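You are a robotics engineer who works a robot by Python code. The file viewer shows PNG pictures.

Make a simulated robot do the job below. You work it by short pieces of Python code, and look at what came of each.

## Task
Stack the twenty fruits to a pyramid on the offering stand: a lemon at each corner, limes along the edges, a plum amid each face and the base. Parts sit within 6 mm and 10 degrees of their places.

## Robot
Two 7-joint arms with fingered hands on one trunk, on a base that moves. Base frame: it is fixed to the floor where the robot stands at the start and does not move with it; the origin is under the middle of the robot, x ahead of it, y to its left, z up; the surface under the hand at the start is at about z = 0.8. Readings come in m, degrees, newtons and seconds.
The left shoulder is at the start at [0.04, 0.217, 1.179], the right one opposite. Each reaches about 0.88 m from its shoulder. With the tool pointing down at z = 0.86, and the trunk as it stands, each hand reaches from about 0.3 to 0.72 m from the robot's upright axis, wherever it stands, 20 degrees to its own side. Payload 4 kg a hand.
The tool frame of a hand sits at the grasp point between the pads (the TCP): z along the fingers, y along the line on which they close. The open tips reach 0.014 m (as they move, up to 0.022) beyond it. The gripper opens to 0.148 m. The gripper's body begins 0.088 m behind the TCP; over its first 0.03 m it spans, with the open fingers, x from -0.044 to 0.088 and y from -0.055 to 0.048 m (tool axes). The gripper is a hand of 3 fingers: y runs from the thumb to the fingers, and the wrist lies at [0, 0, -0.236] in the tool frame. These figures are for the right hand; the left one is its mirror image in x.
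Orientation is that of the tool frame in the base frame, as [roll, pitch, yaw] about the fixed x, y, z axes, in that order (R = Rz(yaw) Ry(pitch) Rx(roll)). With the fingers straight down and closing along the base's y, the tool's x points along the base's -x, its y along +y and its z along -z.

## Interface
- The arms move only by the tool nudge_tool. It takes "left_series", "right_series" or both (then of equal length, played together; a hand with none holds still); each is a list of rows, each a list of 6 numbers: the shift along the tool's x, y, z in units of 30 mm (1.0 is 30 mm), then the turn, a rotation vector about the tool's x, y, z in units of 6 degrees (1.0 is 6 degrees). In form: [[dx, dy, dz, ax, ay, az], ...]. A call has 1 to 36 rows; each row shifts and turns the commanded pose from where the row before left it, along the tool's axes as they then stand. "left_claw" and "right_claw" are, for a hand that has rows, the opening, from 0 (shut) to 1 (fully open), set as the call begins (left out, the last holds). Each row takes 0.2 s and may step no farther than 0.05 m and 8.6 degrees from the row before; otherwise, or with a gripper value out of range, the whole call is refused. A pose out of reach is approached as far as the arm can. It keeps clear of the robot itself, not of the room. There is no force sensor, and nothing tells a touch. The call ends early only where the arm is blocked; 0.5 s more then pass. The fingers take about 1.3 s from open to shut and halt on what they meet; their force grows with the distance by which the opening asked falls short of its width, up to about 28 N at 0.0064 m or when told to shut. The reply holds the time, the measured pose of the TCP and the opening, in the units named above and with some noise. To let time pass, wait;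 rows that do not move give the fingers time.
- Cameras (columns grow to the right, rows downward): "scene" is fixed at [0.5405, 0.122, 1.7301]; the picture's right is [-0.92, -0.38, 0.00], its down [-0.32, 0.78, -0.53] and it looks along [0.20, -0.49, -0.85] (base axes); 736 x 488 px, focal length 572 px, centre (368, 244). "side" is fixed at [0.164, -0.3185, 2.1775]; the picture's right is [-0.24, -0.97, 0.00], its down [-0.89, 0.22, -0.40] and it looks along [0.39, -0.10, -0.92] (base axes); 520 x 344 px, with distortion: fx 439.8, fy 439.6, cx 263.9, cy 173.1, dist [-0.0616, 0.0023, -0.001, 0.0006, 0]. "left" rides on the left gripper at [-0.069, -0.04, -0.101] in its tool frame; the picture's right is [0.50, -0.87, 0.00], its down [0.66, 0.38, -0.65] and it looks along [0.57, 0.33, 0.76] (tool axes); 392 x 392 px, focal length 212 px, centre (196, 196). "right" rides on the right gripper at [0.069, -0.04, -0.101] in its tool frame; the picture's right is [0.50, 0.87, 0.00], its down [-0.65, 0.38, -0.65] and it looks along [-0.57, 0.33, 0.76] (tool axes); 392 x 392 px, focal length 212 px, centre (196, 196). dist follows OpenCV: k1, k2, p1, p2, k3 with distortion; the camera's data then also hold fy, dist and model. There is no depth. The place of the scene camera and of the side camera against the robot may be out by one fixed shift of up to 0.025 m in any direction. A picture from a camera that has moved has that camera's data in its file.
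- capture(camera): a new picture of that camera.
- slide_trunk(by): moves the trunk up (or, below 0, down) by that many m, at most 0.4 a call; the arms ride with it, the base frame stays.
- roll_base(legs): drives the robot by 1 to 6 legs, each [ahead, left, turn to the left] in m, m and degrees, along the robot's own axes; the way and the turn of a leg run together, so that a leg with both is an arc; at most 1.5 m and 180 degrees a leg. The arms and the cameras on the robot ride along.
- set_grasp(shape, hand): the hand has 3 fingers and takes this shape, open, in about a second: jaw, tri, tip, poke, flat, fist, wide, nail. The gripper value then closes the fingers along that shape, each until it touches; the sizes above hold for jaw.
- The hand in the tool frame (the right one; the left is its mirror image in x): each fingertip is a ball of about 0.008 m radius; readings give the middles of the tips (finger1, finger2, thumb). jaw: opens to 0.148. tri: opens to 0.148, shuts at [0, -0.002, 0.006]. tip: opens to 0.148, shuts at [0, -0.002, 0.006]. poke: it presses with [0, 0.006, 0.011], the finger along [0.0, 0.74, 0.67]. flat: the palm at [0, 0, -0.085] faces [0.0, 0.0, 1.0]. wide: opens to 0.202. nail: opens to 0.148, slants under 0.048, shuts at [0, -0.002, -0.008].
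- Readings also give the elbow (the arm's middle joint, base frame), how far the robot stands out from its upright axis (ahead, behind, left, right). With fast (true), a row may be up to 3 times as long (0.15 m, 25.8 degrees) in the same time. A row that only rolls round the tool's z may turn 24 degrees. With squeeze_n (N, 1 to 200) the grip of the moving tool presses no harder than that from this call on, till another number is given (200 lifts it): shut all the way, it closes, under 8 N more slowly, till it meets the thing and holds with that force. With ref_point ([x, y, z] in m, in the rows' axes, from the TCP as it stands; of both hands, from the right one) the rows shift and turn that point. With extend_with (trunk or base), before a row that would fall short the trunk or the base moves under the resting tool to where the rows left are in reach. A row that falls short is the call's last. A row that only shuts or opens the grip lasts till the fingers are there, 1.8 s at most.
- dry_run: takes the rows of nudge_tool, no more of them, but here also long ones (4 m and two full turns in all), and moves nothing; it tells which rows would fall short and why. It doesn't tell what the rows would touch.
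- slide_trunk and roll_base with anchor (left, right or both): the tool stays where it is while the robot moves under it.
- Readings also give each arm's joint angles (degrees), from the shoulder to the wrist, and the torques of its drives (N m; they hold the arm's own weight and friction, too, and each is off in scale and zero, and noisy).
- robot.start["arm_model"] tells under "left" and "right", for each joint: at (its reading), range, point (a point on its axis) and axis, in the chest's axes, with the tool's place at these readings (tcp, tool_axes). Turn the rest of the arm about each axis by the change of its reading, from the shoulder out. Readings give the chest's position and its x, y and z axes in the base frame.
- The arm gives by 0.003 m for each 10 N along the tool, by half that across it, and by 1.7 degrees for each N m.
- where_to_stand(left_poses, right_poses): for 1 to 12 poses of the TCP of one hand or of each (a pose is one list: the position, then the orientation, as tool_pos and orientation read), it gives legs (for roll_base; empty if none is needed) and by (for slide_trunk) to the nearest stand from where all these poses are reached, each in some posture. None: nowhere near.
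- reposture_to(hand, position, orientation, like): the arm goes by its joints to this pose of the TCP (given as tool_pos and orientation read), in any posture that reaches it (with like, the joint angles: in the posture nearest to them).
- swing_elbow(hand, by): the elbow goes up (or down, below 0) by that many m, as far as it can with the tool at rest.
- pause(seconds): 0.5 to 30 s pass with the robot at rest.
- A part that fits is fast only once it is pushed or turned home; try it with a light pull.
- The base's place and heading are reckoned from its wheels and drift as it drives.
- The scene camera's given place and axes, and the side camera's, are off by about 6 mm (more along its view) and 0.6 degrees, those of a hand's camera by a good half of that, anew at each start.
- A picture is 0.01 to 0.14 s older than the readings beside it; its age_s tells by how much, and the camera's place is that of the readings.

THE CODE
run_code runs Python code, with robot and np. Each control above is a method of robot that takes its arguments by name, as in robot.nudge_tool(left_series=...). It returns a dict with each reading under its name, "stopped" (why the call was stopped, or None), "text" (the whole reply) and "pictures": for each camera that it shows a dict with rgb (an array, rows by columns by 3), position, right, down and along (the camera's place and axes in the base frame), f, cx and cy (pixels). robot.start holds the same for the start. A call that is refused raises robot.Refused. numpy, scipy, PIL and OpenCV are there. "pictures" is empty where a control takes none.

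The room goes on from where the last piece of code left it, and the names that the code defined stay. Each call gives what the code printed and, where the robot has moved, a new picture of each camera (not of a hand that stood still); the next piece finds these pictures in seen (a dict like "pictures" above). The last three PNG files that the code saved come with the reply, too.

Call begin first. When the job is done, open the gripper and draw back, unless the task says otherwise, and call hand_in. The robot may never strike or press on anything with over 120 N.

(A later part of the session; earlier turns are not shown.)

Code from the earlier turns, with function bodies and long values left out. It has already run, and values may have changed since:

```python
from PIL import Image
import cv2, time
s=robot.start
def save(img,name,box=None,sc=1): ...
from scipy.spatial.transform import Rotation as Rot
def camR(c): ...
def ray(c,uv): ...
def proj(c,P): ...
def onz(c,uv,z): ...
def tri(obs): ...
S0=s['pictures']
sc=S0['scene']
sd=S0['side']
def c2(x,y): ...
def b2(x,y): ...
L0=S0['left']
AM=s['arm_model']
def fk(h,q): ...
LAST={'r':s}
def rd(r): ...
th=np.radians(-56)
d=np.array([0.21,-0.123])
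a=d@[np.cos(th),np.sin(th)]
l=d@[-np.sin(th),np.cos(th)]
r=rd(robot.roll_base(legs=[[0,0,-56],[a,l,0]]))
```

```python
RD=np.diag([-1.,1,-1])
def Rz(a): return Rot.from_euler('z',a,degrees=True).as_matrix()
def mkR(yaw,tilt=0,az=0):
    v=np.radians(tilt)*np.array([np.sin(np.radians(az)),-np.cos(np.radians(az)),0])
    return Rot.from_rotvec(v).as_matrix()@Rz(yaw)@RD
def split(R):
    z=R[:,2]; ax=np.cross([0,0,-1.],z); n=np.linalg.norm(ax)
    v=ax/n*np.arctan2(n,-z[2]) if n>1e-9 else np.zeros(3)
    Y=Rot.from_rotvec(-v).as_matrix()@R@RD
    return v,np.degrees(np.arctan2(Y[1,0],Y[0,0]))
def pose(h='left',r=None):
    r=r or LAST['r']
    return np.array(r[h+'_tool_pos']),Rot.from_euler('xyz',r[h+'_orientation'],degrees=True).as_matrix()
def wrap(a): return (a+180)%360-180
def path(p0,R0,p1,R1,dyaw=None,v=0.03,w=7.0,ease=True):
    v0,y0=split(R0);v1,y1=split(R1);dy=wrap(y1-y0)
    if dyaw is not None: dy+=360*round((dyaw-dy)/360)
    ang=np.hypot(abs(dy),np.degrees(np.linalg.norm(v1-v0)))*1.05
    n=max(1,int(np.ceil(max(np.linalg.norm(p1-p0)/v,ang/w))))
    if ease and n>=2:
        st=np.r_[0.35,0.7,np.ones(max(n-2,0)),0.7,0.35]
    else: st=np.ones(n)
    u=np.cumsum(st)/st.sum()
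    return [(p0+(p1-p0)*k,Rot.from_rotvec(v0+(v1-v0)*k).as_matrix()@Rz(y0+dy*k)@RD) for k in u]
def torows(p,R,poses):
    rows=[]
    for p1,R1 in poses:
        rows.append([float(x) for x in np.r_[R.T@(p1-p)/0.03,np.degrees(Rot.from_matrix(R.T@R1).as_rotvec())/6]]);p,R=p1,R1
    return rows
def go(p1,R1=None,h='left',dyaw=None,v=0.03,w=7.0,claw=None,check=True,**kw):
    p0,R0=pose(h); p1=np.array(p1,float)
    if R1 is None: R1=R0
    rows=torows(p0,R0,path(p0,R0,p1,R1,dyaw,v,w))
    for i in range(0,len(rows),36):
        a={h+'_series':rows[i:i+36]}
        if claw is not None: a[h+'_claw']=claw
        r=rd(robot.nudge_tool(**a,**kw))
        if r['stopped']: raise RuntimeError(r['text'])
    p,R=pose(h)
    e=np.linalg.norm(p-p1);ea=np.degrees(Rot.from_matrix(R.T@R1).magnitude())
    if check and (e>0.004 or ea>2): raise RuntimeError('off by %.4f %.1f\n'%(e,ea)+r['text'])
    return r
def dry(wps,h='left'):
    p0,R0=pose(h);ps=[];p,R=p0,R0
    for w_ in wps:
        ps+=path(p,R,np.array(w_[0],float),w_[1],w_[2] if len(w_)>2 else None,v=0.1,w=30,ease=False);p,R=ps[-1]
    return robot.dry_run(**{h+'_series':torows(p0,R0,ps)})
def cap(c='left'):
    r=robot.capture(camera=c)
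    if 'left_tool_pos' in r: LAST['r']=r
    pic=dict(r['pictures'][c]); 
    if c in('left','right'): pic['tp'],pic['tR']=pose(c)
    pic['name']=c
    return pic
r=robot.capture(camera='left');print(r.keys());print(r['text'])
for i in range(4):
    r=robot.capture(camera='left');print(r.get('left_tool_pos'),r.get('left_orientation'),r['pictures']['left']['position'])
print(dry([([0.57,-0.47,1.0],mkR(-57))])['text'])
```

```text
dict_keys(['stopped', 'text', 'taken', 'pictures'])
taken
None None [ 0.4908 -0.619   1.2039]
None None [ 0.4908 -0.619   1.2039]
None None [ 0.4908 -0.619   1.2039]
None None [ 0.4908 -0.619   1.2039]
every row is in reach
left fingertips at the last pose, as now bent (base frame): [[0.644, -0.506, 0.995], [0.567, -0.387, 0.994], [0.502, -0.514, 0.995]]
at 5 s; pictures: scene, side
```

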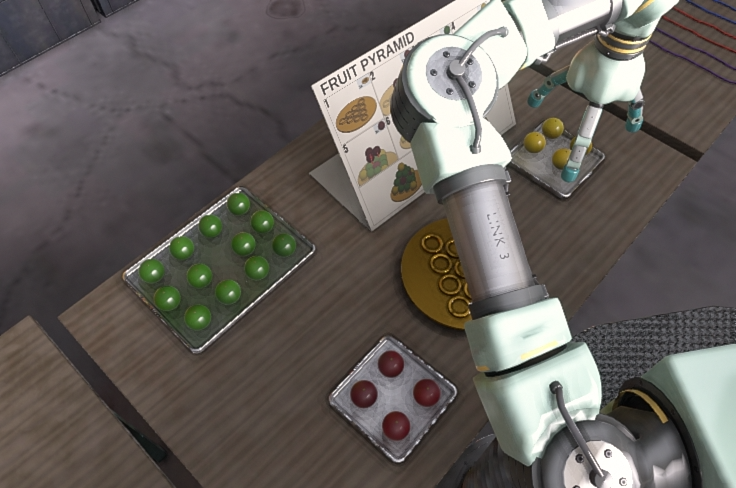

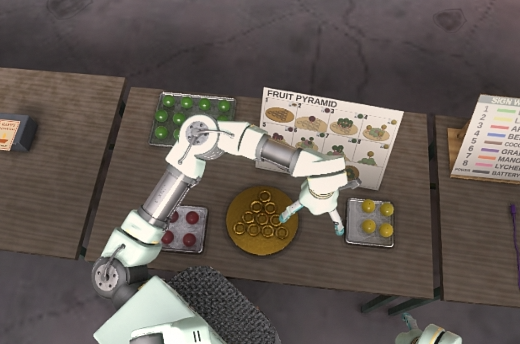

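```python
VIEWS=[]
def jq(h='left'): return LAST['r'][h+'_joint angles']
def look(p,R,**k):
    go(p,R,**k); c=cap('left'); c['q']=jq(); VIEWS.append(c); print(len(VIEWS)-1,pose()[0],LAST['r']['left_orientation'],jq(),LAST['r']['chest position'],LAST['r']['left_elbow']); return c
def sheet(cs,name,sc=1.3,cols=3):
    ims=[cv2.resize(c['rgb'] if isinstance(c,dict) else c,None,fx=sc,fy=sc,interpolation=cv2.INTER_CUBIC) for c in cs]
    while len(ims)%cols: ims.append(np.zeros_like(ims[0]))
    Image.fromarray(np.vstack([np.hstack(ims[i:i+cols]) for i in range(0,len(ims),cols)])).save(name)
look([0.57,-0.43,0.97],mkR(-57))
look([0.57,-0.42,0.93],mkR(0))
look([0.60,-0.30,0.95],mkR(-57))
look([0.62,-0.18,0.93],mkR(-57))
look([0.62,-0.16,0.93],mkR(10))
look([0.62,-0.16,0.93],mkR(80))
sheet(VIEWS,'a.png')
```

```text
0 [ 0.5714 -0.4314  0.9695] [179.9, -0.1, 123.1] [99.8, 35.3, -97.7, 113.9, -115.6, 102.6, -43.7] [0.2164, -0.1374, 1.1786] [0.7438, -0.2123, 1.2323]
1 [ 0.5696 -0.4173  0.931 ] [-179.9, -0.2, 179.9] [89.9, 37.4, -91.9, 117.3, -125.0, 106.7, 13.2] [0.2165, -0.1373, 1.1786] [0.7527, -0.2008, 1.1762]
2 [ 0.6001 -0.2995  0.9513] [-179.7, 0.0, 123.2] [99.6, 56.0, -99.9, 136.5, -119.6, 101.8, -41.0] [0.2165, -0.1359, 1.1774] [0.7825, -0.0854, 1.2119]
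Traceback (most recent call last):
  File "code7", line 13, in <module>
    look([0.62,-0.18,0.93],mkR(-57))
    ~~~~^^^^^^^^^^^^^^^^^^^^^^^^^^^^
  File "code7", line 5, in look
    go(p,R,**k); c=cap('left'); c['q']=jq(); VIEWS.append(c); print(len(VIEWS)-1,pose()[0],LAST['r']['left_orientation'],jq(),LAST['r']['chest position'],LAST['r']['left_elbow']); return c
    ~~^^^^^^^^^
  File "code6", line 42, in go
    if check and (e>0.004 or ea>2): raise RuntimeError('off by %.4f %.1f\n'%(e,ea)+r['text'])
                                    ^^^^^^^^^^^^^^^^^^^^^^^^^^^^^^^^^^^^^^^^^^^^^^^^^^^^^^^^^
RuntimeError: off by 0.0619 0.3
time: 15.2
left_tool_pos: [0.6105, -0.2407, 0.9377]
left_orientation: [-179.8, -0.1, 123.2]
left_gripper_width: 0.1481
left_shape: jaw
left_fingertips: [[-0.0719, 0.0409, 0.007], [0.0716, 0.0408, 0.0065], [0.0001, -0.0821, 0.0065]]
left_joint angles: [99.3, 66.6, -102.1, 144.4, -122.7, 102.1, -43.7]
left_joint torques: [6.51, -2.29, 5.99, -0.45, 0.08, -0.33, -0.19]
left_elbow: [0.7817, -0.0206, 1.1997]
left hand out of reach, approached as far as the arm can: row 4 (row 4: joint 4 at its end (1 is at the shoulder); short by 0.013 m and 0.0 degrees)
right_tool_pos: [0.1057, -0.6468, 1.0645]
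right_orientation: [179.9, -0.2, 122.5]
right_gripper_width: 0.1477
right_shape: jaw
right_fingertips: [[0.0708, 0.0411, 0.0063], [-0.0714, 0.041, 0.0051], [0.0006, -0.0816, 0.0061]]
right_joint angles: [-16.3, 132.8, 10.3, 119.2, -77.1, 74.5, 100.5]
right_joint torques: [10.34, 6.89, 4.67, -1.9, 0.1, 0.13, -0.09]
right_elbow: [-0.1156, -0.5104, 1.4136]
left joints allow a turn about the tool's z of: [130.0, -250.0]
trunk travel left (down, up): [-0.35, 0.156]
robot x, y, heading: [0.2129, -0.1327, -57.1]
stands out: [0.457, 0.276, 0.605, 0.562]
chest position: [0.2165, -0.1361, 1.1774]
chest axes: [[0.5389, -0.8423, -0.0034], [0.8423, 0.5389, 0.0002], [0.0016, -0.003, 1.0]]
at 15 s; pictures: scene, left, side
```

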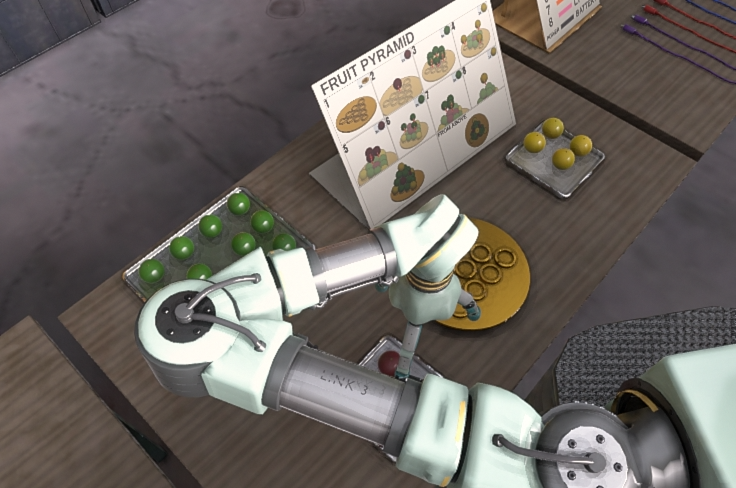

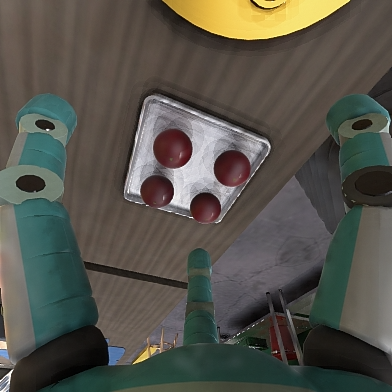

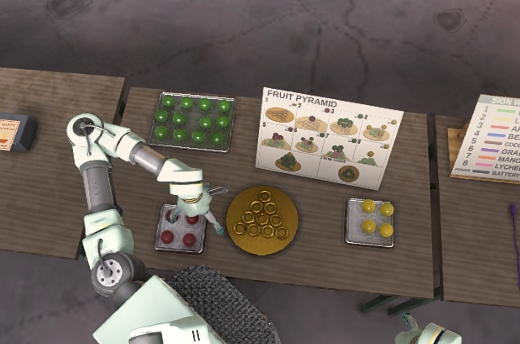

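```python
c=cap('left');c['q']=jq();VIEWS.append(c)
r=rd(robot.slide_trunk(by=0.145,anchor='left'));print(pose()[0],jq(),r['chest position'],r['trunk travel left (down, up)'])
look([0.64,-0.18,0.91],mkR(-57))
look([0.64,-0.18,0.91],mkR(10))
look([0.65,-0.18,0.91],mkR(80))
look([0.65,-0.18,0.91],mkR(140))
look([0.60,-0.38,0.92],mkR(140))
look([0.58,-0.41,0.91],mkR(80))
look([0.58,-0.41,0.91],mkR(-20),dyaw=-100)
look([0.58,-0.41,0.91],mkR(-110),dyaw=-90)
sheet(VIEWS,'a.png',1.0,4)
```

```text
[ 0.6104 -0.2395  0.9367] [77.8, 62.5, -111.9, 136.3, -143.6, 86.0, -35.4] [0.2157, -0.137, 1.324] [-0.495, 0.011]
4 [ 0.6427 -0.1814  0.9117] [179.6, 0.3, 123.2] [73.5, 73.1, -114.8, 135.6, -147.6, 79.0, -40.7] [0.2163, -0.135, 1.3238] [0.7732, 0.0336, 1.2735]
Traceback (most recent call last):
  File "code8", line 5, in <module>
    look([0.64,-0.18,0.91],mkR(10))
    ~~~~^^^^^^^^^^^^^^^^^^^^^^^^^^^
  File "code7", line 5, in look
    go(p,R,**k); c=cap('left'); c['q']=jq(); VIEWS.append(c); print(len(VIEWS)-1,pose()[0],LAST['r']['left_orientation'],jq(),LAST['r']['chest position'],LAST['r']['left_elbow']); return c
    ~~^^^^^^^^^
  File "code6", line 42, in go
    if check and (e>0.004 or ea>2): raise RuntimeError('off by %.4f %.1f\n'%(e,ea)+r['text'])
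                                    ^^^^^^^^^^^^^^^^^^^^^^^^^^^^^^^^^^^^^^^^^^^^^^^^^^^^^^^^^
RuntimeError: off by 0.0042 0.3
time: 23.1
left_tool_pos: [0.6361, -0.1788, 0.9092]
left_orientation: [179.8, -0.2, -169.9]
left_gripper_width: 0.1481
left_shape: jaw
left_fingertips: [[-0.0719, 0.0409, 0.007], [0.0716, 0.0408, 0.0065], [0.0001, -0.0821, 0.0065]]
left_joint angles: [62.3, 73.9, -103.1, 135.8, -149.0, 82.2, 23.3]
left_joint torques: [3.47, 4.11, 5.38, 2.31, 0.06, -0.33, -0.2]
left_elbow: [0.7678, 0.0406, 1.26]
right_tool_pos: [0.1054, -0.6452, 1.2094]
right_orientation: [179.9, -0.2, 122.5]
right_gripper_width: 0.1477
right_shape: jaw
right_fingertips: [[0.0708, 0.0411, 0.0063], [-0.0714, 0.041, 0.0051], [0.0006, -0.0816, 0.0061]]
right_joint angles: [-16.5, 132.6, 10.2, 119.5, -77.3, 74.2, 100.8]
right_joint torques: [10.21, 7.16, 5.07, -2.26, 0.14, 0.11, -0.12]
right_elbow: [-0.1151, -0.5084, 1.5612]
left joints allow a turn about the tool's z of: [210.0, -160.0]
trunk travel left (down, up): [-0.495, 0.011]
robot x, y, heading: [0.2129, -0.1327, -57.1]
stands out: [0.456, 0.276, 0.627, 0.562]
chest position: [0.2166, -0.1356, 1.3259]
chest axes: [[0.5389, -0.8423, -0.0028], [0.8423, 0.5389, -0.0001], [0.0016, -0.0023, 1.0]]
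at 23 s; pictures: scene, right, left, side
```

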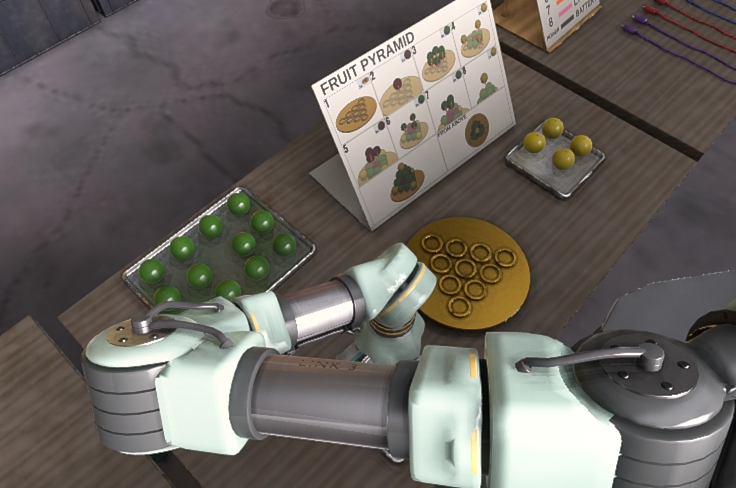

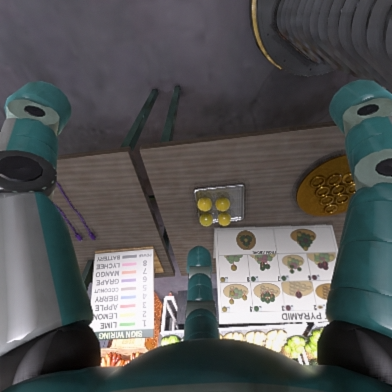

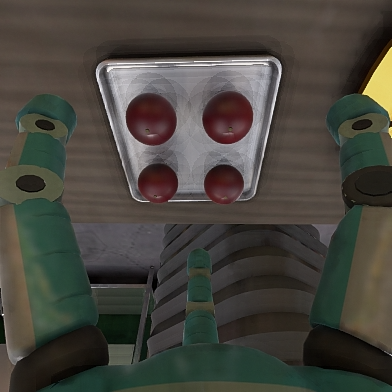

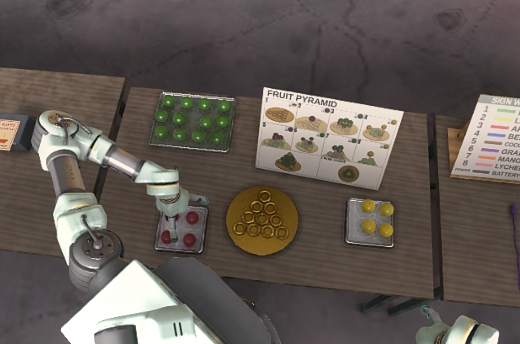

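```python
for i in range(5):
    r=rd(robot.pause(seconds=0.5));print(r['time'],pose()[0],r['left_orientation'],cap()['position'])
for i in range(2):
    r=rd(robot.nudge_tool(left_series=[[0]*6]));print('z',r['time'],pose()[0],r['left_orientation'],cap()['position'])
for d in ([0,0,-0.5],[0,0,0.5],[0.5,0,0],[-0.5,0,0],[0,0.03,0],[0,-0.03,0]):
    r=rd(robot.nudge_tool(left_series=[d+[0,0,0]]));print(d,r['time'],pose()[0],r['left_orientation'],cap()['position'])
    r=rd(robot.pause(seconds=1));print('   p',r['time'],pose()[0],r['left_orientation'],cap()['position'])
```

```text
23.6 [ 0.636  -0.1787  0.9092] [179.7, -0.2, -169.9] [ 0.711  -0.2058  1.0096]
24.1 [ 0.636  -0.1787  0.9092] [179.7, -0.2, -169.9] [ 0.711  -0.2059  1.0097]
24.6 [ 0.636  -0.1788  0.9093] [179.7, -0.2, -169.9] [ 0.711  -0.2059  1.0097]
25.1 [ 0.636  -0.1787  0.9092] [179.7, -0.2, -169.9] [ 0.711  -0.2059  1.0097]
25.7 [ 0.6361 -0.1787  0.9092] [179.7, -0.2, -169.9] [ 0.711  -0.2059  1.0097]
z 25.9 [ 0.636  -0.1787  0.9093] [179.7, -0.2, -169.9] [ 0.711  -0.2059  1.0097]
z 26.2 [ 0.6361 -0.1787  0.9092] [179.7, -0.2, -169.9] [ 0.711  -0.2059  1.0097]
[0, 0, -0.5] 27.1 [ 0.6352 -0.1796  0.9238] [179.7, -0.2, -169.9] [ 0.711  -0.2081  1.0255]
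   p 28.1 [ 0.6355 -0.1796  0.9238] [179.7, -0.2, -169.9] [ 0.7113 -0.2081  1.0254]
[0, 0, 0.5] 28.8 [ 0.6369 -0.1799  0.9094] [179.7, -0.2, -169.9] [ 0.7122 -0.2069  1.0093]
   p 29.8 [ 0.6366 -0.18    0.9094] [179.7, -0.2, -169.9] [ 0.712  -0.2069  1.0092]
[0.5, 0, 0] 30.6 [ 0.624  -0.1821  0.9102] [179.7, -0.2, -169.8] [ 0.6985 -0.2098  1.0102]
   p 31.6 [ 0.624  -0.1824  0.9101] [179.7, -0.2, -169.9] [ 0.6985 -0.2101  1.0101]
[-0.5, 0, 0] 32.3 [ 0.6368 -0.1788  0.9095] [179.7, -0.2, -169.9] [ 0.7123 -0.2054  1.008 ]
   p 33.3 [ 0.6367 -0.1792  0.9096] [179.7, -0.2, -169.9] [ 0.7121 -0.2058  1.0082]
[0, 0.03, 0] 33.6 [ 0.6367 -0.1792  0.9096] [179.7, -0.2, -169.9] [ 0.7121 -0.2058  1.0082]
   p 34.6 [ 0.6367 -0.1792  0.9096] [179.7, -0.2, -169.9] [ 0.7121 -0.2058  1.0082]
[0, -0.03, 0] 35.2 [ 0.6378 -0.1793  0.9092] [179.7, -0.2, -169.9] [ 0.7118 -0.2073  1.0087]
   p 36.2 [ 0.6379 -0.1796  0.9092] [179.7, -0.2, -169.9] [ 0.7119 -0.2076  1.0088]
at 36 s; pictures: scene, side
```

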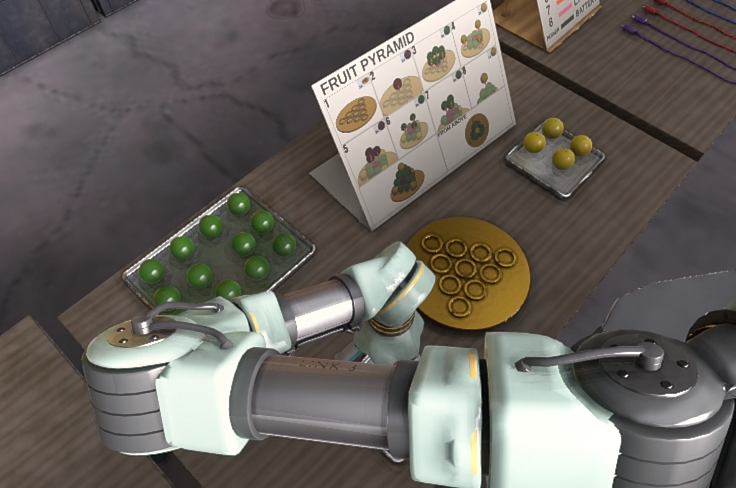

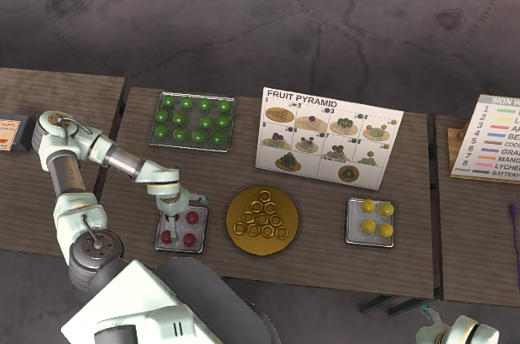

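```python
from scipy import ndimage as ndi
RB=0.022
def rays(c,uv):
    uv=np.asarray(uv,float).reshape(-1,2)
    if 'dist' in c:
        K=np.array([[c['f'],0,c['cx']],[0,c['fy'],c['cy']],[0,0,1]])
        xy=cv2.undistortPoints(uv.reshape(-1,1,2),K,np.array(c['dist'])).reshape(-1,2)
    else: xy=(uv-[c['cx'],c['cy']])/c['f']
    d=np.c_[xy,np.ones(len(xy))]@camR(c); return d/np.linalg.norm(d,axis=1)[:,None]
def cone(d,a,N=90):
    e1=np.cross(d,[0.3,0.5,0.81]);e1/=np.linalg.norm(e1);e2=np.cross(d,e1)
    t=np.arange(N)*2*np.pi/N; a=np.atleast_1d(a)
    rad=np.cos(t)[:,None]*e1+np.sin(t)[:,None]*e2
    return np.cos(a)[None,:,None]*d+np.sin(a)[None,:,None]*rad[:,None,:]
rng=np.random.default_rng(0)
def fitball(c,P,k=6,occ=(),r=None,N=90,tolr=0.12,mask=None):
    # outline of a ball near P; pixel centres at +0.5. returns dict(dir, half angle, edge pixels)
    r=r or RB
    if '_f' not in c: c['_f']=ndi.gaussian_filter(c['rgb'].astype(float),(0.6,0.6,0))
    img=c['_f'];H,W=img.shape[:2]
    v=P-c['position'];D=np.linalg.norm(v);d=v/D;a=np.arcsin(r/D);a0=a
    px=(d@c['along'])**1.5/c['f']
    out=None
    for kk in (k,2.0,1.5):
        off=np.arange(-kk-1,kk+1.01,0.2)
        dirs=cone(d,a+off*px,N)
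        uv=proj(c,c['position']+dirs.reshape(-1,3)).reshape(N,-1,2)
        pr=np.stack([ndi.map_coordinates(img[...,i],[uv[...,1]-0.5,uv[...,0]-0.5],order=1,mode='nearest') for i in range(3)],-1)
        g=pr[:,4:]-pr[:,:-4]
        gl=g.mean(-1); gc=g-gl[...,None]
        G=np.sqrt(0.6*gl**2+(gc**2).sum(-1)); G=ndi.gaussian_filter1d(G,1.5,axis=1)
        E=[];Wt=[];idx=[]
        for i in range(N):
            pk=[j for j in range(2,G.shape[1]-2) if G[i,j]>=G[i,j-1] and G[i,j]>G[i,j+1] and G[i,j]>2.0]
            pk=sorted(pk,key=lambda j:-G[i,j])[:(2 if kk>2 else 1)]
            for j in pk:
                dj=0.5*(G[i,j-1]-G[i,j+1])/(G[i,j-1]-2*G[i,j]+G[i,j+1])
                e=dirs[i,j+2]+dj*(dirs[i,j+3]-dirs[i,j+1])/2; e/=np.linalg.norm(e)
                u=uv[i,j+2]
                if not(2<u[0]<W-2 and 2<u[1]<H-2): continue
                if mask is not None and mask[int(u[1]),int(u[0])]: continue
                bad=False
                for Q,rq in occ:
                    w=Q-c['position'];Dq=np.linalg.norm(w)
                    if Dq<D and np.arccos(np.clip(e@w/Dq,-1,1))<np.arcsin(min(1,rq/Dq))+1.5*px: bad=True;break
                if not bad: E.append(e);Wt.append(min(G[i,j],15));idx.append(i)
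        if len(E)<12: return None
        E=np.array(E);Wt=np.array(Wt)
        if kk==k:
            best=-1
            for _ in range(500):
                ii=rng.choice(len(E),3,replace=False)
                try: n=np.linalg.solve(E[ii],np.ones(3))
                except Exception: continue
                nn=np.linalg.norm(n)
                if nn<=1: continue
                aa=np.arccos(1/nn)
                if abs(aa/a0-1)>tolr: continue
                res=(np.arccos(np.clip(E@n/nn,-1,1))-aa)/px
                sc_=(Wt*np.exp(-res**2/0.5)).sum()
                if sc_>best: best=sc_;d=n/nn;a=aa
            if best<0: return None
        for _ in range(6):
            res=(np.arccos(np.clip(E@d,-1,1))-a)/px
            w=np.sqrt(Wt)/(1+(res/0.4)**2)*(abs(res)<1.2)
            if (w>0).sum()<8: return None
            n=np.linalg.lstsq(E*w[:,None],w,rcond=None)[0];nn=np.linalg.norm(n)
            if nn<=1: return None
            d=n/nn;a=np.arccos(1/nn)
        res=(np.arccos(np.clip(E@d,-1,1))-a)/px; inl=abs(res)<0.7
        out=dict(d=d,a=a,uv=proj(c,c['position']+E[inl]),n=int(inl.sum()),rms=float(np.sqrt((res[inl]**2).mean())),P=c['position']+d*r/np.sin(a),cuv=proj(c,c['position']+d)[0],dc=camR(c)@d)
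    return out
def draw(c,fits=(),balls=(),pts=(),sc=2.5,box=None):
    im=cv2.resize(c['rgb'],None,fx=sc,fy=sc,interpolation=cv2.INTER_CUBIC)
    for f in fits:
        if f is None: continue
        for u in f['uv']: cv2.circle(im,(int(u[0]*sc),int(u[1]*sc)),1,(0,255,255),-1)
    for P in balls:
        v=P-c['position'];D=np.linalg.norm(v)
        if v@c['along']<0.03: continue
        for u in proj(c,c['position']+cone(v/D,np.arcsin(RB/D),48)[:,0]): cv2.circle(im,(int(u[0]*sc),int(u[1]*sc)),1,(255,0,255),-1)
    for P in pts:
        u=proj(c,P)[0];cv2.drawMarker(im,(int(u[0]*sc),int(u[1]*sc)),(255,255,255),cv2.MARKER_CROSS,8,1)
    if box: im=im[int(box[1]*sc):int(box[3]*sc),int(box[0]*sc):int(box[2]*sc)]
    return im
def show(im,name): Image.fromarray(im).save(name)
c=cap()
PL=[onz(c,uv,0.83) for uv in [(152,118),(227,118),(157,183),(223,183)]]
fs=[fitball(c,P,k=8,tolr=0.2) for P in PL]
for P,f in zip(PL,fs): print(P,f['P'],f['n'],f['rms'],f['cuv'])
show(draw(c,fs,sc=3),'a.png')
PL=[f['P'] for f in fs]
for d in ([0,0,-0.5],[0,0,0.5],[0.5,0,0],[-0.5,0,0],[0,0.03,0],[0,0.03,0],[0,-0.03,0],[0,-0.03,0],[0,0.5,0],[0,-0.5,0]):
    r=rd(robot.nudge_tool(left_series=[d+[0,0,0]]));r=rd(robot.pause(seconds=0.5));c2_=cap()
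    fs=[fitball(c2_,P,k=6) for P in PL]
    # camera position from fixed plums, orientation assumed fixed
    A=np.zeros((3,3));b=np.zeros(3)
    for f,P in zip(fs,PL):
        dd=camR(c).T@f['dc'];M=np.eye(3)-np.outer(dd,dd);A+=M;b+=M@P
    print(d,pose()[0],c2_['position'],np.linalg.solve(A,b),c2_['along'],jq())
```

```text
[ 0.661  -0.1493  0.83  ] [ 0.6551 -0.1442  0.8225] 89 0.19867341536841604 [151.3106 122.8754]
[ 0.6392 -0.209   0.83  ] [ 0.6335 -0.2081  0.8226] 83 0.20828090243387137 [226.6939 121.2479]
[ 0.5973 -0.1217  0.83  ] [ 0.5889 -0.1174  0.8215] 85 0.26320045506844475 [158.0416 184.9316]
[ 0.5733 -0.1876  0.83  ] [ 0.5624 -0.1855  0.8216] 81 0.2371114544829056 [223.0755 186.154 ]
[0, 0, -0.5] [ 0.636  -0.1807  0.924 ] [ 0.7122 -0.2075  1.024 ] [ 0.7112 -0.2071  1.024 ] [-0.617   0.2254 -0.754 ] [63.2, 74.9, -101.2, 137.3, -147.6, 84.5, 21.7]
[0, 0, 0.5] [ 0.6373 -0.1791  0.9096] [ 0.7127 -0.2077  1.0087] [ 0.7116 -0.2076  1.0076] [-0.6176  0.2264 -0.7531] [61.2, 73.8, -101.6, 135.3, -148.8, 82.4, 22.6]
[0.5, 0, 0] [ 0.6223 -0.1824  0.9078] [ 0.698  -0.2118  1.009 ] [ 0.6971 -0.2108  1.0087] [-0.6175  0.2246 -0.7539] [60.5, 72.0, -101.7, 137.1, -151.3, 84.5, 25.4]
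[-0.5, 0, 0] [ 0.6384 -0.1819  0.909 ] [ 0.7128 -0.2082  1.009 ] [ 0.7131 -0.2088  1.0091] [-0.6176  0.224  -0.754 ] [61.0, 73.8, -101.1, 135.1, -148.7, 82.6, 22.3]
[0, 0.03, 0] [ 0.6373 -0.1796  0.9087] [ 0.7122 -0.2068  1.0076] [ 0.7123 -0.2065  1.0085] [-0.6184  0.2249 -0.753 ] [60.7, 74.1, -101.2, 135.4, -148.9, 82.5, 22.4]
[0, 0.03, 0] [ 0.6373 -0.1787  0.9086] [ 0.7106 -0.2058  1.0085] [ 0.7113 -0.2058  1.0097] [-0.6172  0.2233 -0.7545] [60.8, 74.2, -101.2, 135.7, -149.1, 82.6, 22.5]
[0, -0.03, 0] [ 0.6374 -0.1787  0.9086] [ 0.7106 -0.2057  1.0085] [ 0.7113 -0.2058  1.0096] [-0.6172  0.2232 -0.7545] [60.8, 74.2, -101.2, 135.7, -149.1, 82.6, 22.5]
[0, -0.03, 0] [ 0.6362 -0.1787  0.9091] [ 0.7114 -0.2078  1.0088] [ 0.7113 -0.208   1.0091] [-0.617   0.226  -0.7538] [60.9, 73.8, -101.1, 135.5, -148.9, 82.8, 22.5]
[0, 0.5, 0] [ 0.6342 -0.1644  0.9091] [ 0.708  -0.1932  1.0089] [ 0.708  -0.1931  1.0091] [-0.6175  0.225  -0.7537] [59.6, 75.8, -101.5, 137.2, -150.4, 82.0, 23.0]
[0, -0.5, 0] [ 0.6365 -0.1811  0.908 ] [ 0.7114 -0.2087  1.0074] [ 0.7109 -0.2086  1.008 ] [-0.6179  0.2251 -0.7533] [64.4, 73.7, -104.7, 135.8, -148.3, 82.1, 23.4]
at 47 s; pictures: scene, side, a.png
```

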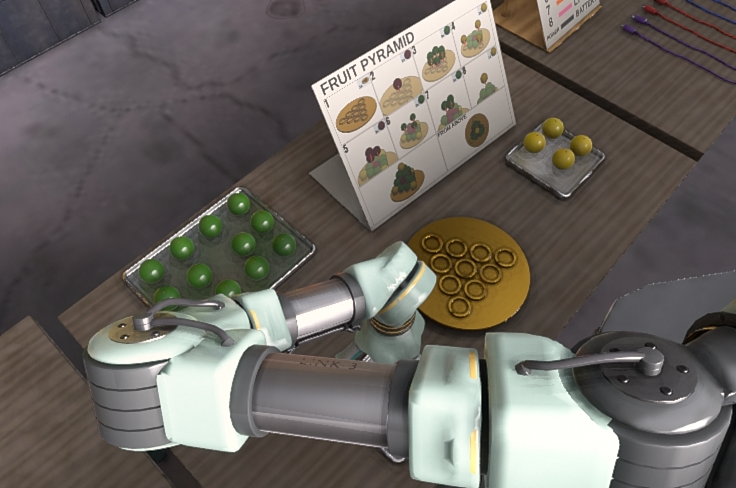

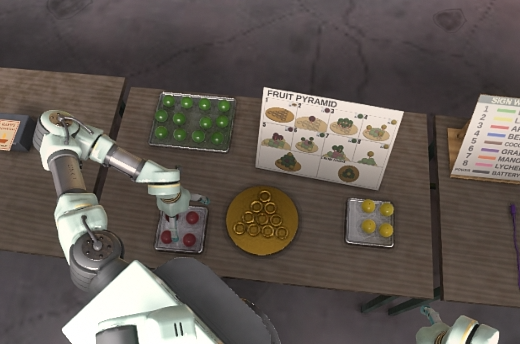

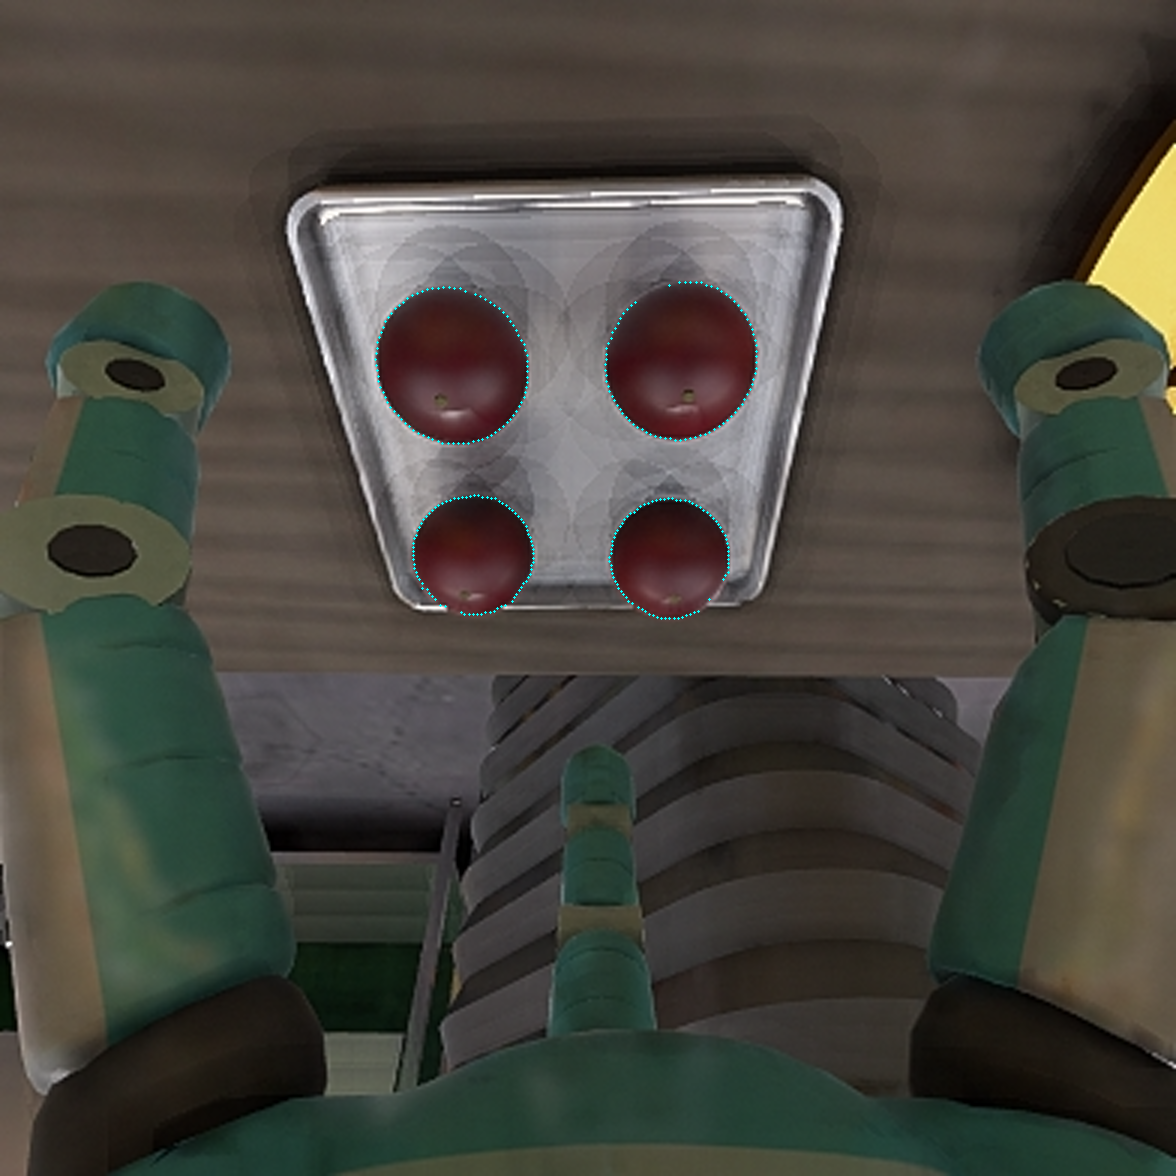

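```python
# nominal mount of the left camera in the tool frame
MT={}
for h,sg in (('left',-1),('right',1)):
    al=np.array([-sg*0.5664,0.327,0.7565]);rt=np.array([0.5,sg*0.8660254,0]);al/=np.linalg.norm(al);al-=rt*(rt@al);dn=np.cross(al,rt)
    MT[h]=(np.array([sg*0.0688,-0.0397,-0.1005]),np.array([rt,dn,al]))
print(MT['left'])
print(np.mean([c['tR'].T@(c['position']-c['tp']) for c in VIEWS],0), np.mean([camR(c)@c['tR'] for c in VIEWS],0))
def toolof(c):
    t,M=MT[c['name']]; U,_,Vt=np.linalg.svd(camR(c).T@M);R=U@Vt
    return c['position']-R@t,R
CMD={}
def meas(h='left'):
    return toolof(cap(h))
def resync(h='left'): CMD[h]=meas(h)
resync()
def go(p1,R1=None,h='left',dyaw=None,v=0.03,w=7.0,claw=None,tol=0.005,via=(),gain=0.25,**kw):
    p0,R0=CMD[h]; p1=np.array(p1,float)
    if R1 is None: R1=R0
    ps=[];p,R=p0,R0
    for w_ in list(via)+[(p1,R1,dyaw)]:
        ps+=path(p,R,np.array(w_[0],float),w_[1],w_[2] if len(w_)>2 else None,v,w);p,R=ps[-1]
    rows=torows(p0,R0,ps)
    for i in range(0,len(rows),36):
        a={h+'_series':rows[i:i+36]}
        if claw is not None: a[h+'_claw']=claw
        r=rd(robot.nudge_tool(**a,**kw))
        if r['stopped'] or 'out of reach' in r['text']:
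            resync(h); raise RuntimeError(r['text'])
    p,R=meas(h)
    e=p-p1;ev=Rot.from_matrix(R1.T@R).as_rotvec()
    if np.linalg.norm(e)>tol or np.degrees(np.linalg.norm(ev))>2:
        CMD[h]=(p1,R1); raise RuntimeError('off by %s %s\n'%(e,np.degrees(ev))+r['text'])
    CMD[h]=(p1+gain*e,R1@Rot.from_rotvec(gain*ev).as_matrix()); LAST['err']=e
    return r
def dry(wps,h='left'):
    p0,R0=CMD[h];ps=[];p,R=p0,R0
    for w_ in wps:
        ps+=path(p,R,np.array(w_[0],float),w_[1],w_[2] if len(w_)>2 else None,v=0.1,w=30,ease=False);p,R=ps[-1]
    return robot.dry_run(**{h+'_series':torows(p0,R0,ps)})['text']
def look(p,R,**k):
    go(p,R,**k); rd(robot.pause(seconds=0.5)); c=cap('left'); c['q']=jq(); VIEWS.append(c); print(len(VIEWS)-1,toolof(c)[0]-p,jq(),LAST['r']['left_elbow']); return c
look([0.64,-0.18,0.90],mkR(10))
look([0.65,-0.18,0.90],mkR(80))
look([0.65,-0.18,0.90],mkR(130))
look([0.59,-0.39,0.92],mkR(130))
look([0.58,-0.41,0.91],mkR(70))
look([0.58,-0.41,0.91],mkR(-20),dyaw=-100)
look([0.57,-0.41,0.91],mkR(-110),dyaw=-90)
look([0.57,-0.41,0.91],mkR(-170),dyaw=-60)
sheet(VIEWS[1:],'a.png',1.0,4)
```

```text
(array([-0.0688, -0.0397, -0.1005]), array([[ 0.5   , -0.866 ,  0.    ],
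       [ 0.6551,  0.3782, -0.654 ],
       [ 0.5664,  0.327 ,  0.7565]]))
[-0.0686 -0.0402 -0.1003] [[ 0.5005 -0.8658  0.0002]
 [ 0.6557  0.3788 -0.6532]
 [ 0.5654  0.327   0.7573]]
5 [0.0004 0.0011 0.0027] [63.4, 74.2, -104.8, 134.9, -148.8, 80.3, 23.4] [0.7711, 0.0405, 1.2566]
6 [0.0005 0.0015 0.0005] [54.5, 75.1, -93.7, 133.2, -148.2, 82.6, 88.6] [0.7638, 0.0526, 1.2501]
7 [0.0009 0.0015 0.002 ] [46.5, 75.3, -84.4, 133.3, -149.0, 85.2, 135.7] [0.7595, 0.0595, 1.2406]
8 [ 0.0002  0.0003 -0.0002] [62.5, 41.0, -85.1, 113.1, -146.9, 103.7, 136.9] [0.7447, -0.1555, 1.1891]
9 [0.0006 0.0021 0.0021] [70.7, 37.1, -97.1, 109.5, -139.6, 93.3, 85.1] [0.7372, -0.189, 1.2205]
10 [-0.0015  0.0009 -0.0002] [82.3, 34.2, -114.3, 108.9, -128.4, 77.1, 5.3] [0.7414, -0.2118, 1.2711]
11 [ 0.0006 -0.0005  0.0002] [91.3, 28.6, -127.7, 109.9, -121.0, 64.6, -74.7] [0.7272, -0.2442, 1.3121]
12 [0.0004 0.0006 0.    ] [92.7, 28.3, -129.1, 110.3, -119.8, 63.2, -134.3] [0.7265, -0.2478, 1.3158]
at 74 s; pictures: scene, left, side, a.png
```

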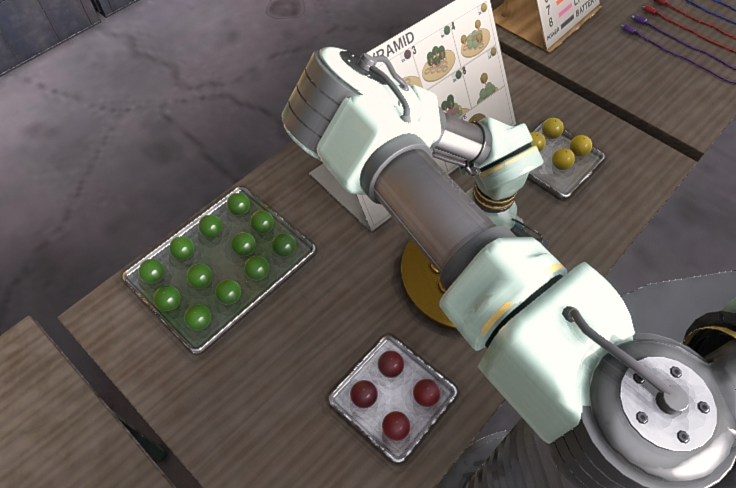

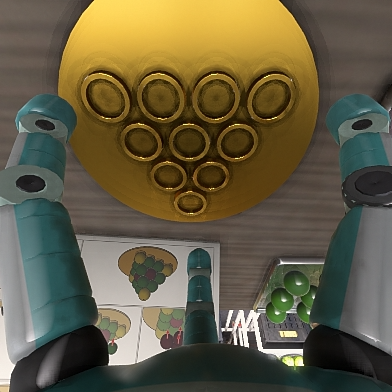

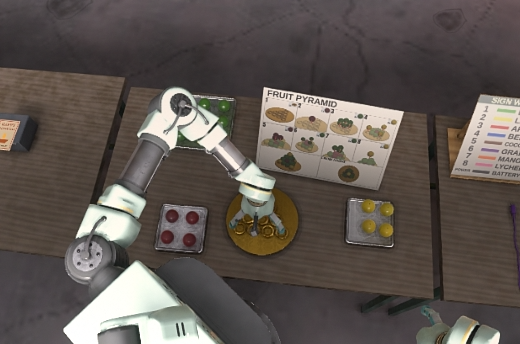

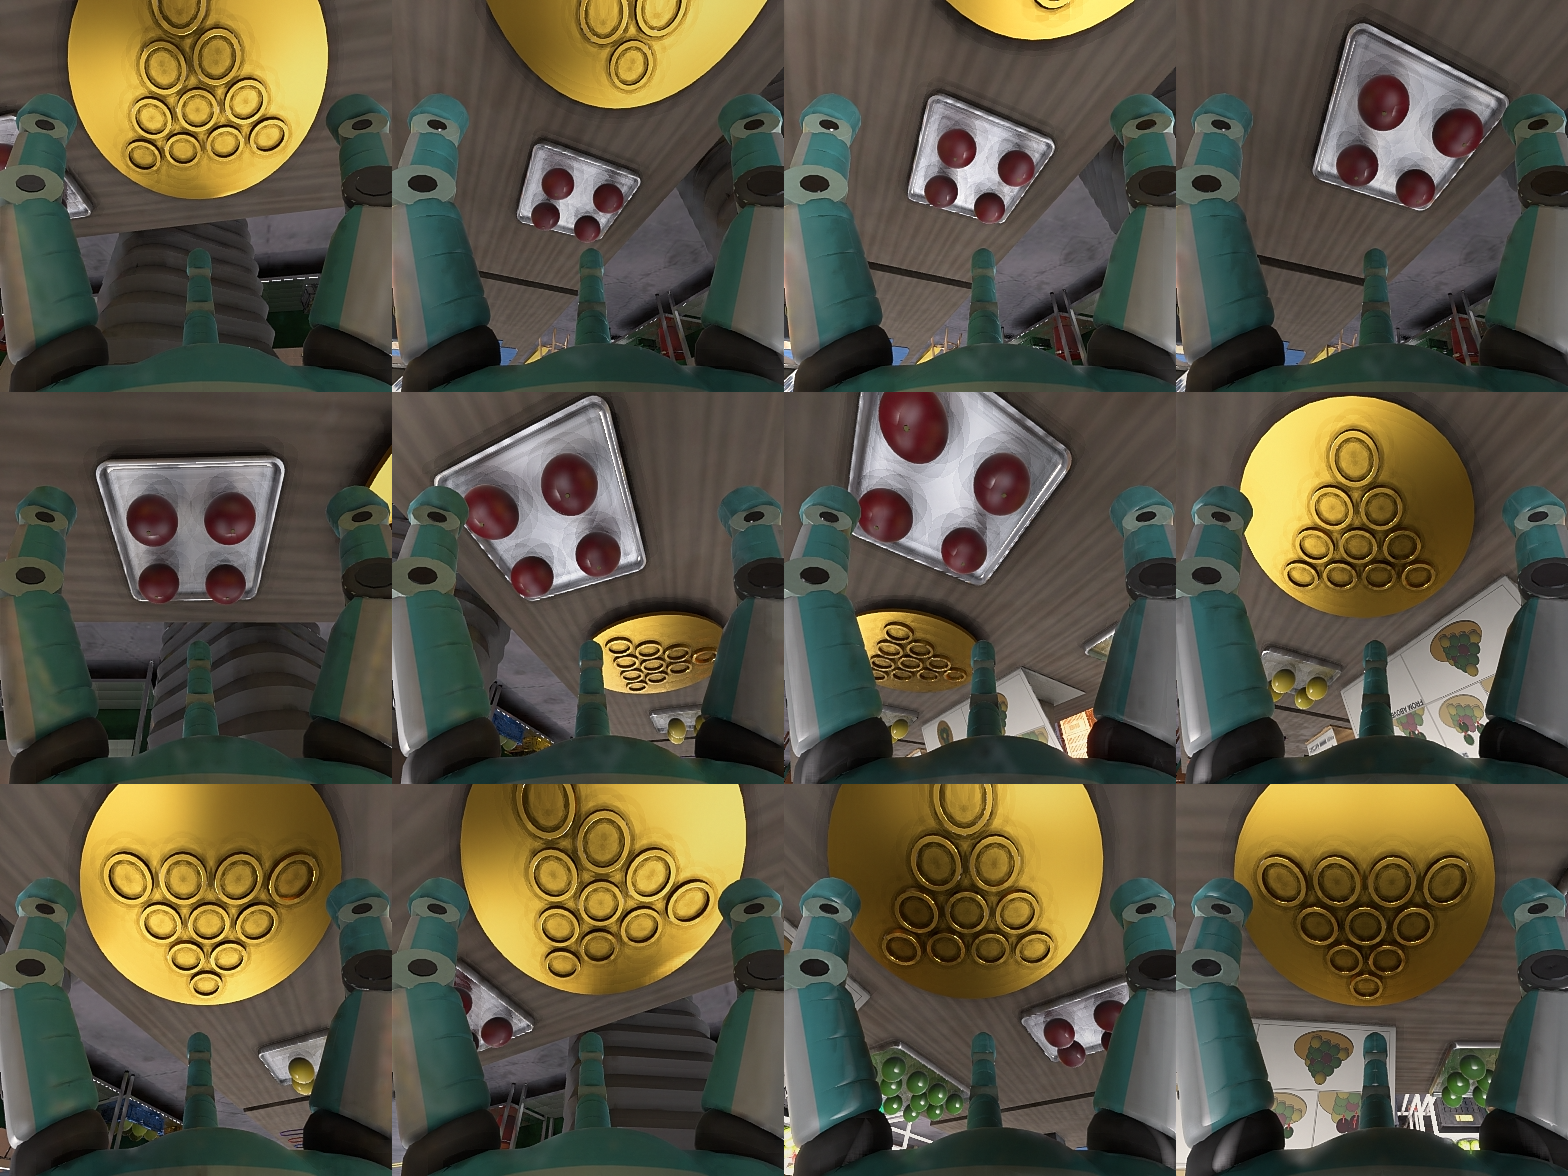

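```python
def lattice(cx,cy,th,pitch):
    # index (i,j): row i from the far corner (0) to the near row (3), j from left to right
    f=np.array([np.cos(np.radians(th)),np.sin(np.radians(th))]);l=np.array([-f[1],f[0]])
    return {(i,j):np.array([cx,cy])+f*(2-i)*pitch*np.sqrt(3)/2+l*(i/2-j)*pitch for i in range(4) for j in range(i+1)}
def rect(c,ctr,z,half=0.13,res=0.0005):
    g=np.arange(-half,half,res);X,Y=np.meshgrid(ctr[0]+g,ctr[1]+g,indexing='ij')
    uv=proj(c,np.c_[X.ravel(),Y.ravel(),np.full(X.size,z)]).reshape(len(g),len(g),2).astype(np.float32)-0.5
    return cv2.remap(c['rgb'],uv[...,0],uv[...,1],cv2.INTER_CUBIC)
ims=[rect(VIEWS[i],(0.573,-0.42),0.828)[::-1,::-1] for i in (0,1,8,9,10,11,12)]
ims=[np.ascontiguousarray(i) for i in ims]
for im in ims: cv2.drawMarker(im,(260,260),(255,0,0),cv2.MARKER_CROSS,20,1)
sheet(ims,'a.png',0.75,4)
```

```text
at 74 s; pictures: a.png
```

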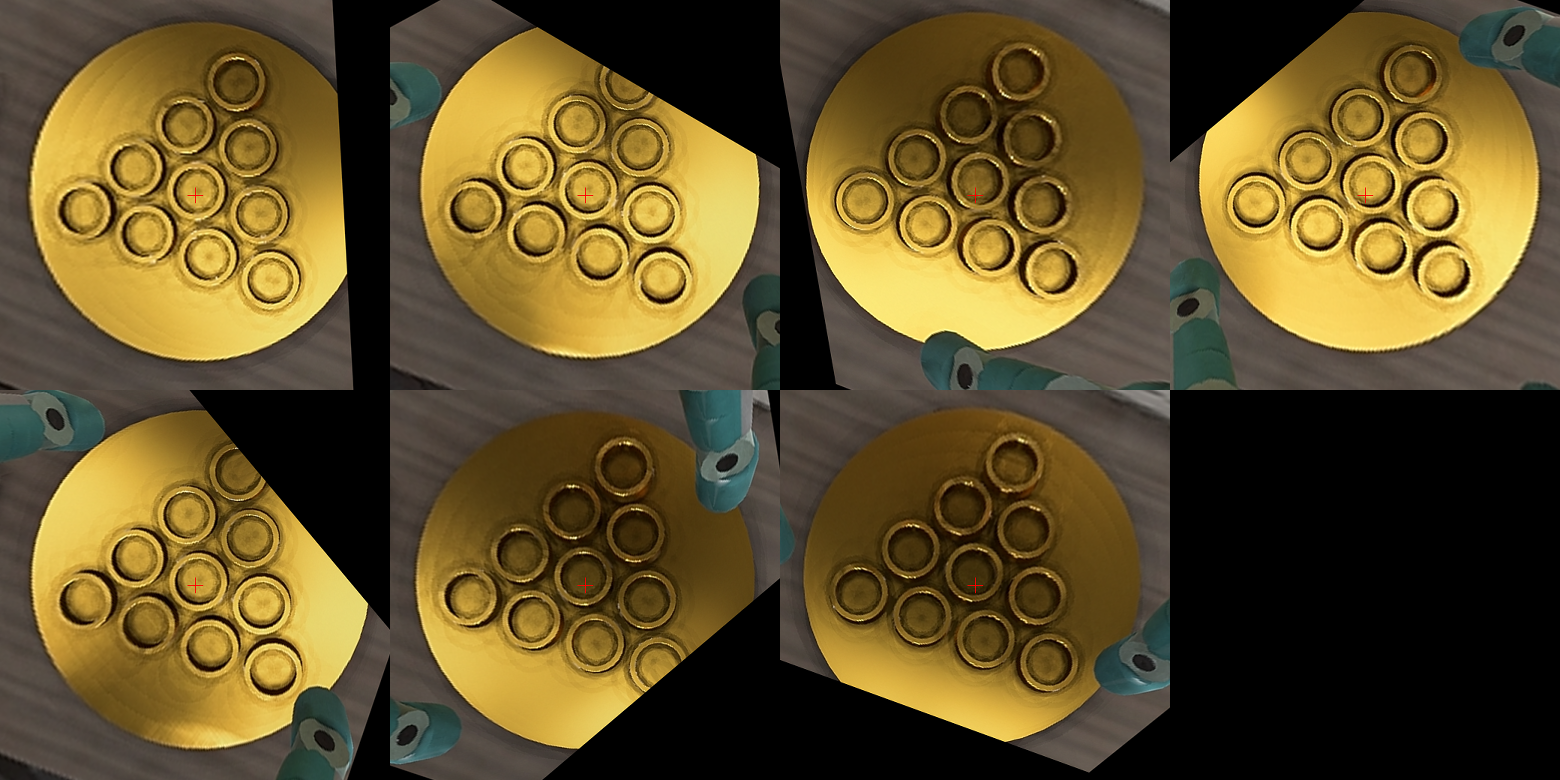

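```python
def ringfit(c,xy,z,rng_=0.007):
    g=c['rgb'].astype(float).mean(-1); g=np.log(ndi.gaussian_filter(g,0.6)+15)
    t=np.arange(60)*2*np.pi/60; rr=np.arange(0.008,0.0225,0.0004)
    def score(p):
        X=p[0]+np.outer(np.cos(t),rr);Y=p[1]+np.outer(np.sin(t),rr)
        uv=proj(c,np.c_[X.ravel(),Y.ravel(),np.full(X.size,z)])
        if uv.min()<1 or uv.max()>390: return -1
        v=ndi.map_coordinates(g,[uv[:,1]-.5,uv[:,0]-.5],order=1).reshape(X.shape)
        m=np.tanh(np.diff(v,axis=1)/0.08).mean(0); return (m**2).sum()
    best=np.array(xy,float)
    for st,n in ((0.001,int(rng_/0.001)),(0.00025,4)):
        cand=[best+st*np.array([a,b]) for a in range(-n,n+1) for b in range(-n,n+1)]
        sc_=[score(p) for p in cand];best=cand[int(np.argmax(sc_))]
    return (best,max(sc_)) if min(sc_)>0 else (None,0)
def rimfit(c,xy,z,R=0.113,w=0.012):
    im=ndi.gaussian_filter(c['rgb'].astype(float),(0.6,0.6,0));yel=(im[...,0]-im[...,2])/(im.sum(-1)+20)
    out=[]
    for t in np.arange(0,360,4):
        e=np.array([np.cos(np.radians(t)),np.sin(np.radians(t))])
        if e@(c['position'][:2]-(xy+e*R))>-0.005: continue   # only where the rim's side is hidden
        rr=np.arange(R-w,R+w,0.0002);uv=proj(c,np.c_[xy+np.outer(rr,e),np.full(len(rr),z)])
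        if uv.min()<2 or uv.max()>389: continue
        v=ndi.map_coordinates(yel,[uv[:,1]-.5,uv[:,0]-.5],order=1)
        if v[:8].min()<0.2 or not(0.0<v[-8:].mean()<0.12): continue
        L=ndi.map_coordinates(im[...,0]-im[...,2],[uv[:,1]-.5,uv[:,0]-.5],order=1)
        j=np.argmin(ndi.gaussian_filter1d(np.gradient(L),2));out.append(uv[j])
    return np.array(out)
LAT=lattice(0.576,-0.42,-21,0.044)
RO=[];RIM={}
for i in (0,1,8,9,10,11,12):
    c=VIEWS[i];o=[]
    for k,xy in LAT.items():
        p,sc_=ringfit(c,xy,0.828)
        if p is not None: RO.append((i,k,proj(c,np.r_[p,0.828])[0]));o.append(np.round((p-xy)*1000,1).tolist())
    RIM[i]=rimfit(c,np.array([0.576,-0.42]),0.828);print(i,o,len(RIM[i]))
BO=[]
for i in (0,2,3,4,5,6,7,11):
    c=VIEWS[i]
    for j,P in enumerate(PL):
        u=proj(c,P)[0]
        if not(20<u[0]<372 and 20<u[1]<372): continue
        f=fitball(c,P,k=8,occ=[(Q,RB) for Q in PL if Q is not P])
        if f and f['n']>55: BO.append((i,j,f));print(i,j,f['n'],round(f['rms'],2),f['P'])
```

```text
0 [[0.8, -0.8], [-0.2, -0.2], [0.2, -1.2], [-1.0, -0.2], [-0.8, -1.0], [-0.5, -1.8], [-1.8, -0.2], [-1.5, -0.8], [-1.2, -1.5], [-1.2, -2.5]] 71
1 [[0.5, -1.5], [0.5, -2.8], [-0.5, -1.2], [-0.5, -2.2], [-0.5, -3.5], [-1.5, -1.0], [-1.2, -2.0], [-1.2, -3.0], [-1.2, -4.2]] 56
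8 [[7.5, -3.2], [6.5, -3.0], [6.5, -4.0], [5.5, -2.8], [5.5, -3.8], [5.8, -4.5], [4.5, -2.2], [4.8, -3.2], [5.0, -4.2], [5.2, -5.0]] 68
9 [[6.0, -4.8], [4.8, -4.2], [5.0, -5.5], [3.2, -3.8], [3.5, -5.0], [3.8, -6.2], [2.2, -3.0], [2.5, -4.2], [2.8, -5.8], [3.0, -6.8]] 63
10 [[-0.2, -1.5], [-0.2, -2.8], [-1.5, -1.2], [-1.2, -2.2], [-1.0, -3.8], [-2.5, -1.2], [-2.5, -2.2], [-2.2, -3.2], [-2.0, -4.5]] 57
11 [[4.2, 1.0], [3.0, 1.2], [3.5, 0.2], [1.8, 2.0], [2.5, 0.8], [2.5, -0.5], [1.0, 2.5], [1.2, 1.2], [1.5, 0.0]] 56
12 [[6.5, 0.8], [5.5, 1.0], [5.8, 0.0], [4.8, 1.5], [5.0, 0.5], [5.0, -0.8], [3.8, 1.8], [4.0, 0.8], [4.2, -0.5], [4.2, -1.5]] 60
0 0 65 0.24 [ 0.6578 -0.1284  0.8141]
0 1 83 0.22 [ 0.6355 -0.1955  0.8166]
0 2 79 0.2 [ 0.5918 -0.0865  0.8045]
0 3 66 0.13 [ 0.5637 -0.1722  0.8161]
2 0 81 0.2 [ 0.657  -0.1362  0.8197]
2 1 90 0.12 [ 0.6351 -0.2009  0.8207]
2 2 81 0.21 [ 0.5904 -0.1087  0.8192]
2 3 88 0.24 [ 0.5638 -0.1773  0.8196]
3 0 83 0.21 [ 0.6552 -0.138   0.8206]
3 1 90 0.18 [ 0.6334 -0.2029  0.8225]
3 2 82 0.24 [ 0.5886 -0.112   0.8217]
3 3 89 0.23 [ 0.5624 -0.1807  0.8228]
4 0 90 0.21 [ 0.6559 -0.1389  0.8228]
4 1 90 0.18 [ 0.6341 -0.2027  0.8236]
4 2 85 0.24 [ 0.5897 -0.1123  0.8231]
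4 3 87 0.21 [ 0.5637 -0.1806  0.8243]
5 0 90 0.21 [ 0.6552 -0.1444  0.8237]
5 1 84 0.23 [ 0.6336 -0.2082  0.824 ]
5 2 85 0.26 [ 0.5888 -0.1173  0.8226]
5 3 85 0.23 [ 0.5628 -0.1857  0.8233]
6 0 88 0.21 [ 0.6593 -0.1455  0.8229]
6 1 81 0.27 [ 0.6377 -0.2093  0.8219]
6 2 74 0.26 [ 0.5929 -0.119   0.8217]
6 3 84 0.18 [ 0.5669 -0.1868  0.8218]
7 0 89 0.17 [ 0.6622 -0.145   0.8238]
7 1 83 0.26 [ 0.6407 -0.2085  0.8235]
7 2 67 0.25 [ 0.5963 -0.1183  0.824 ]
7 3 78 0.2 [ 0.5701 -0.1858  0.8238]
11 0 57 0.28 [ 0.6615 -0.1297  0.8197]
11 1 86 0.25 [ 0.6383 -0.1971  0.8222]
at 74 s; pictures: none, as the robot has not moved
```

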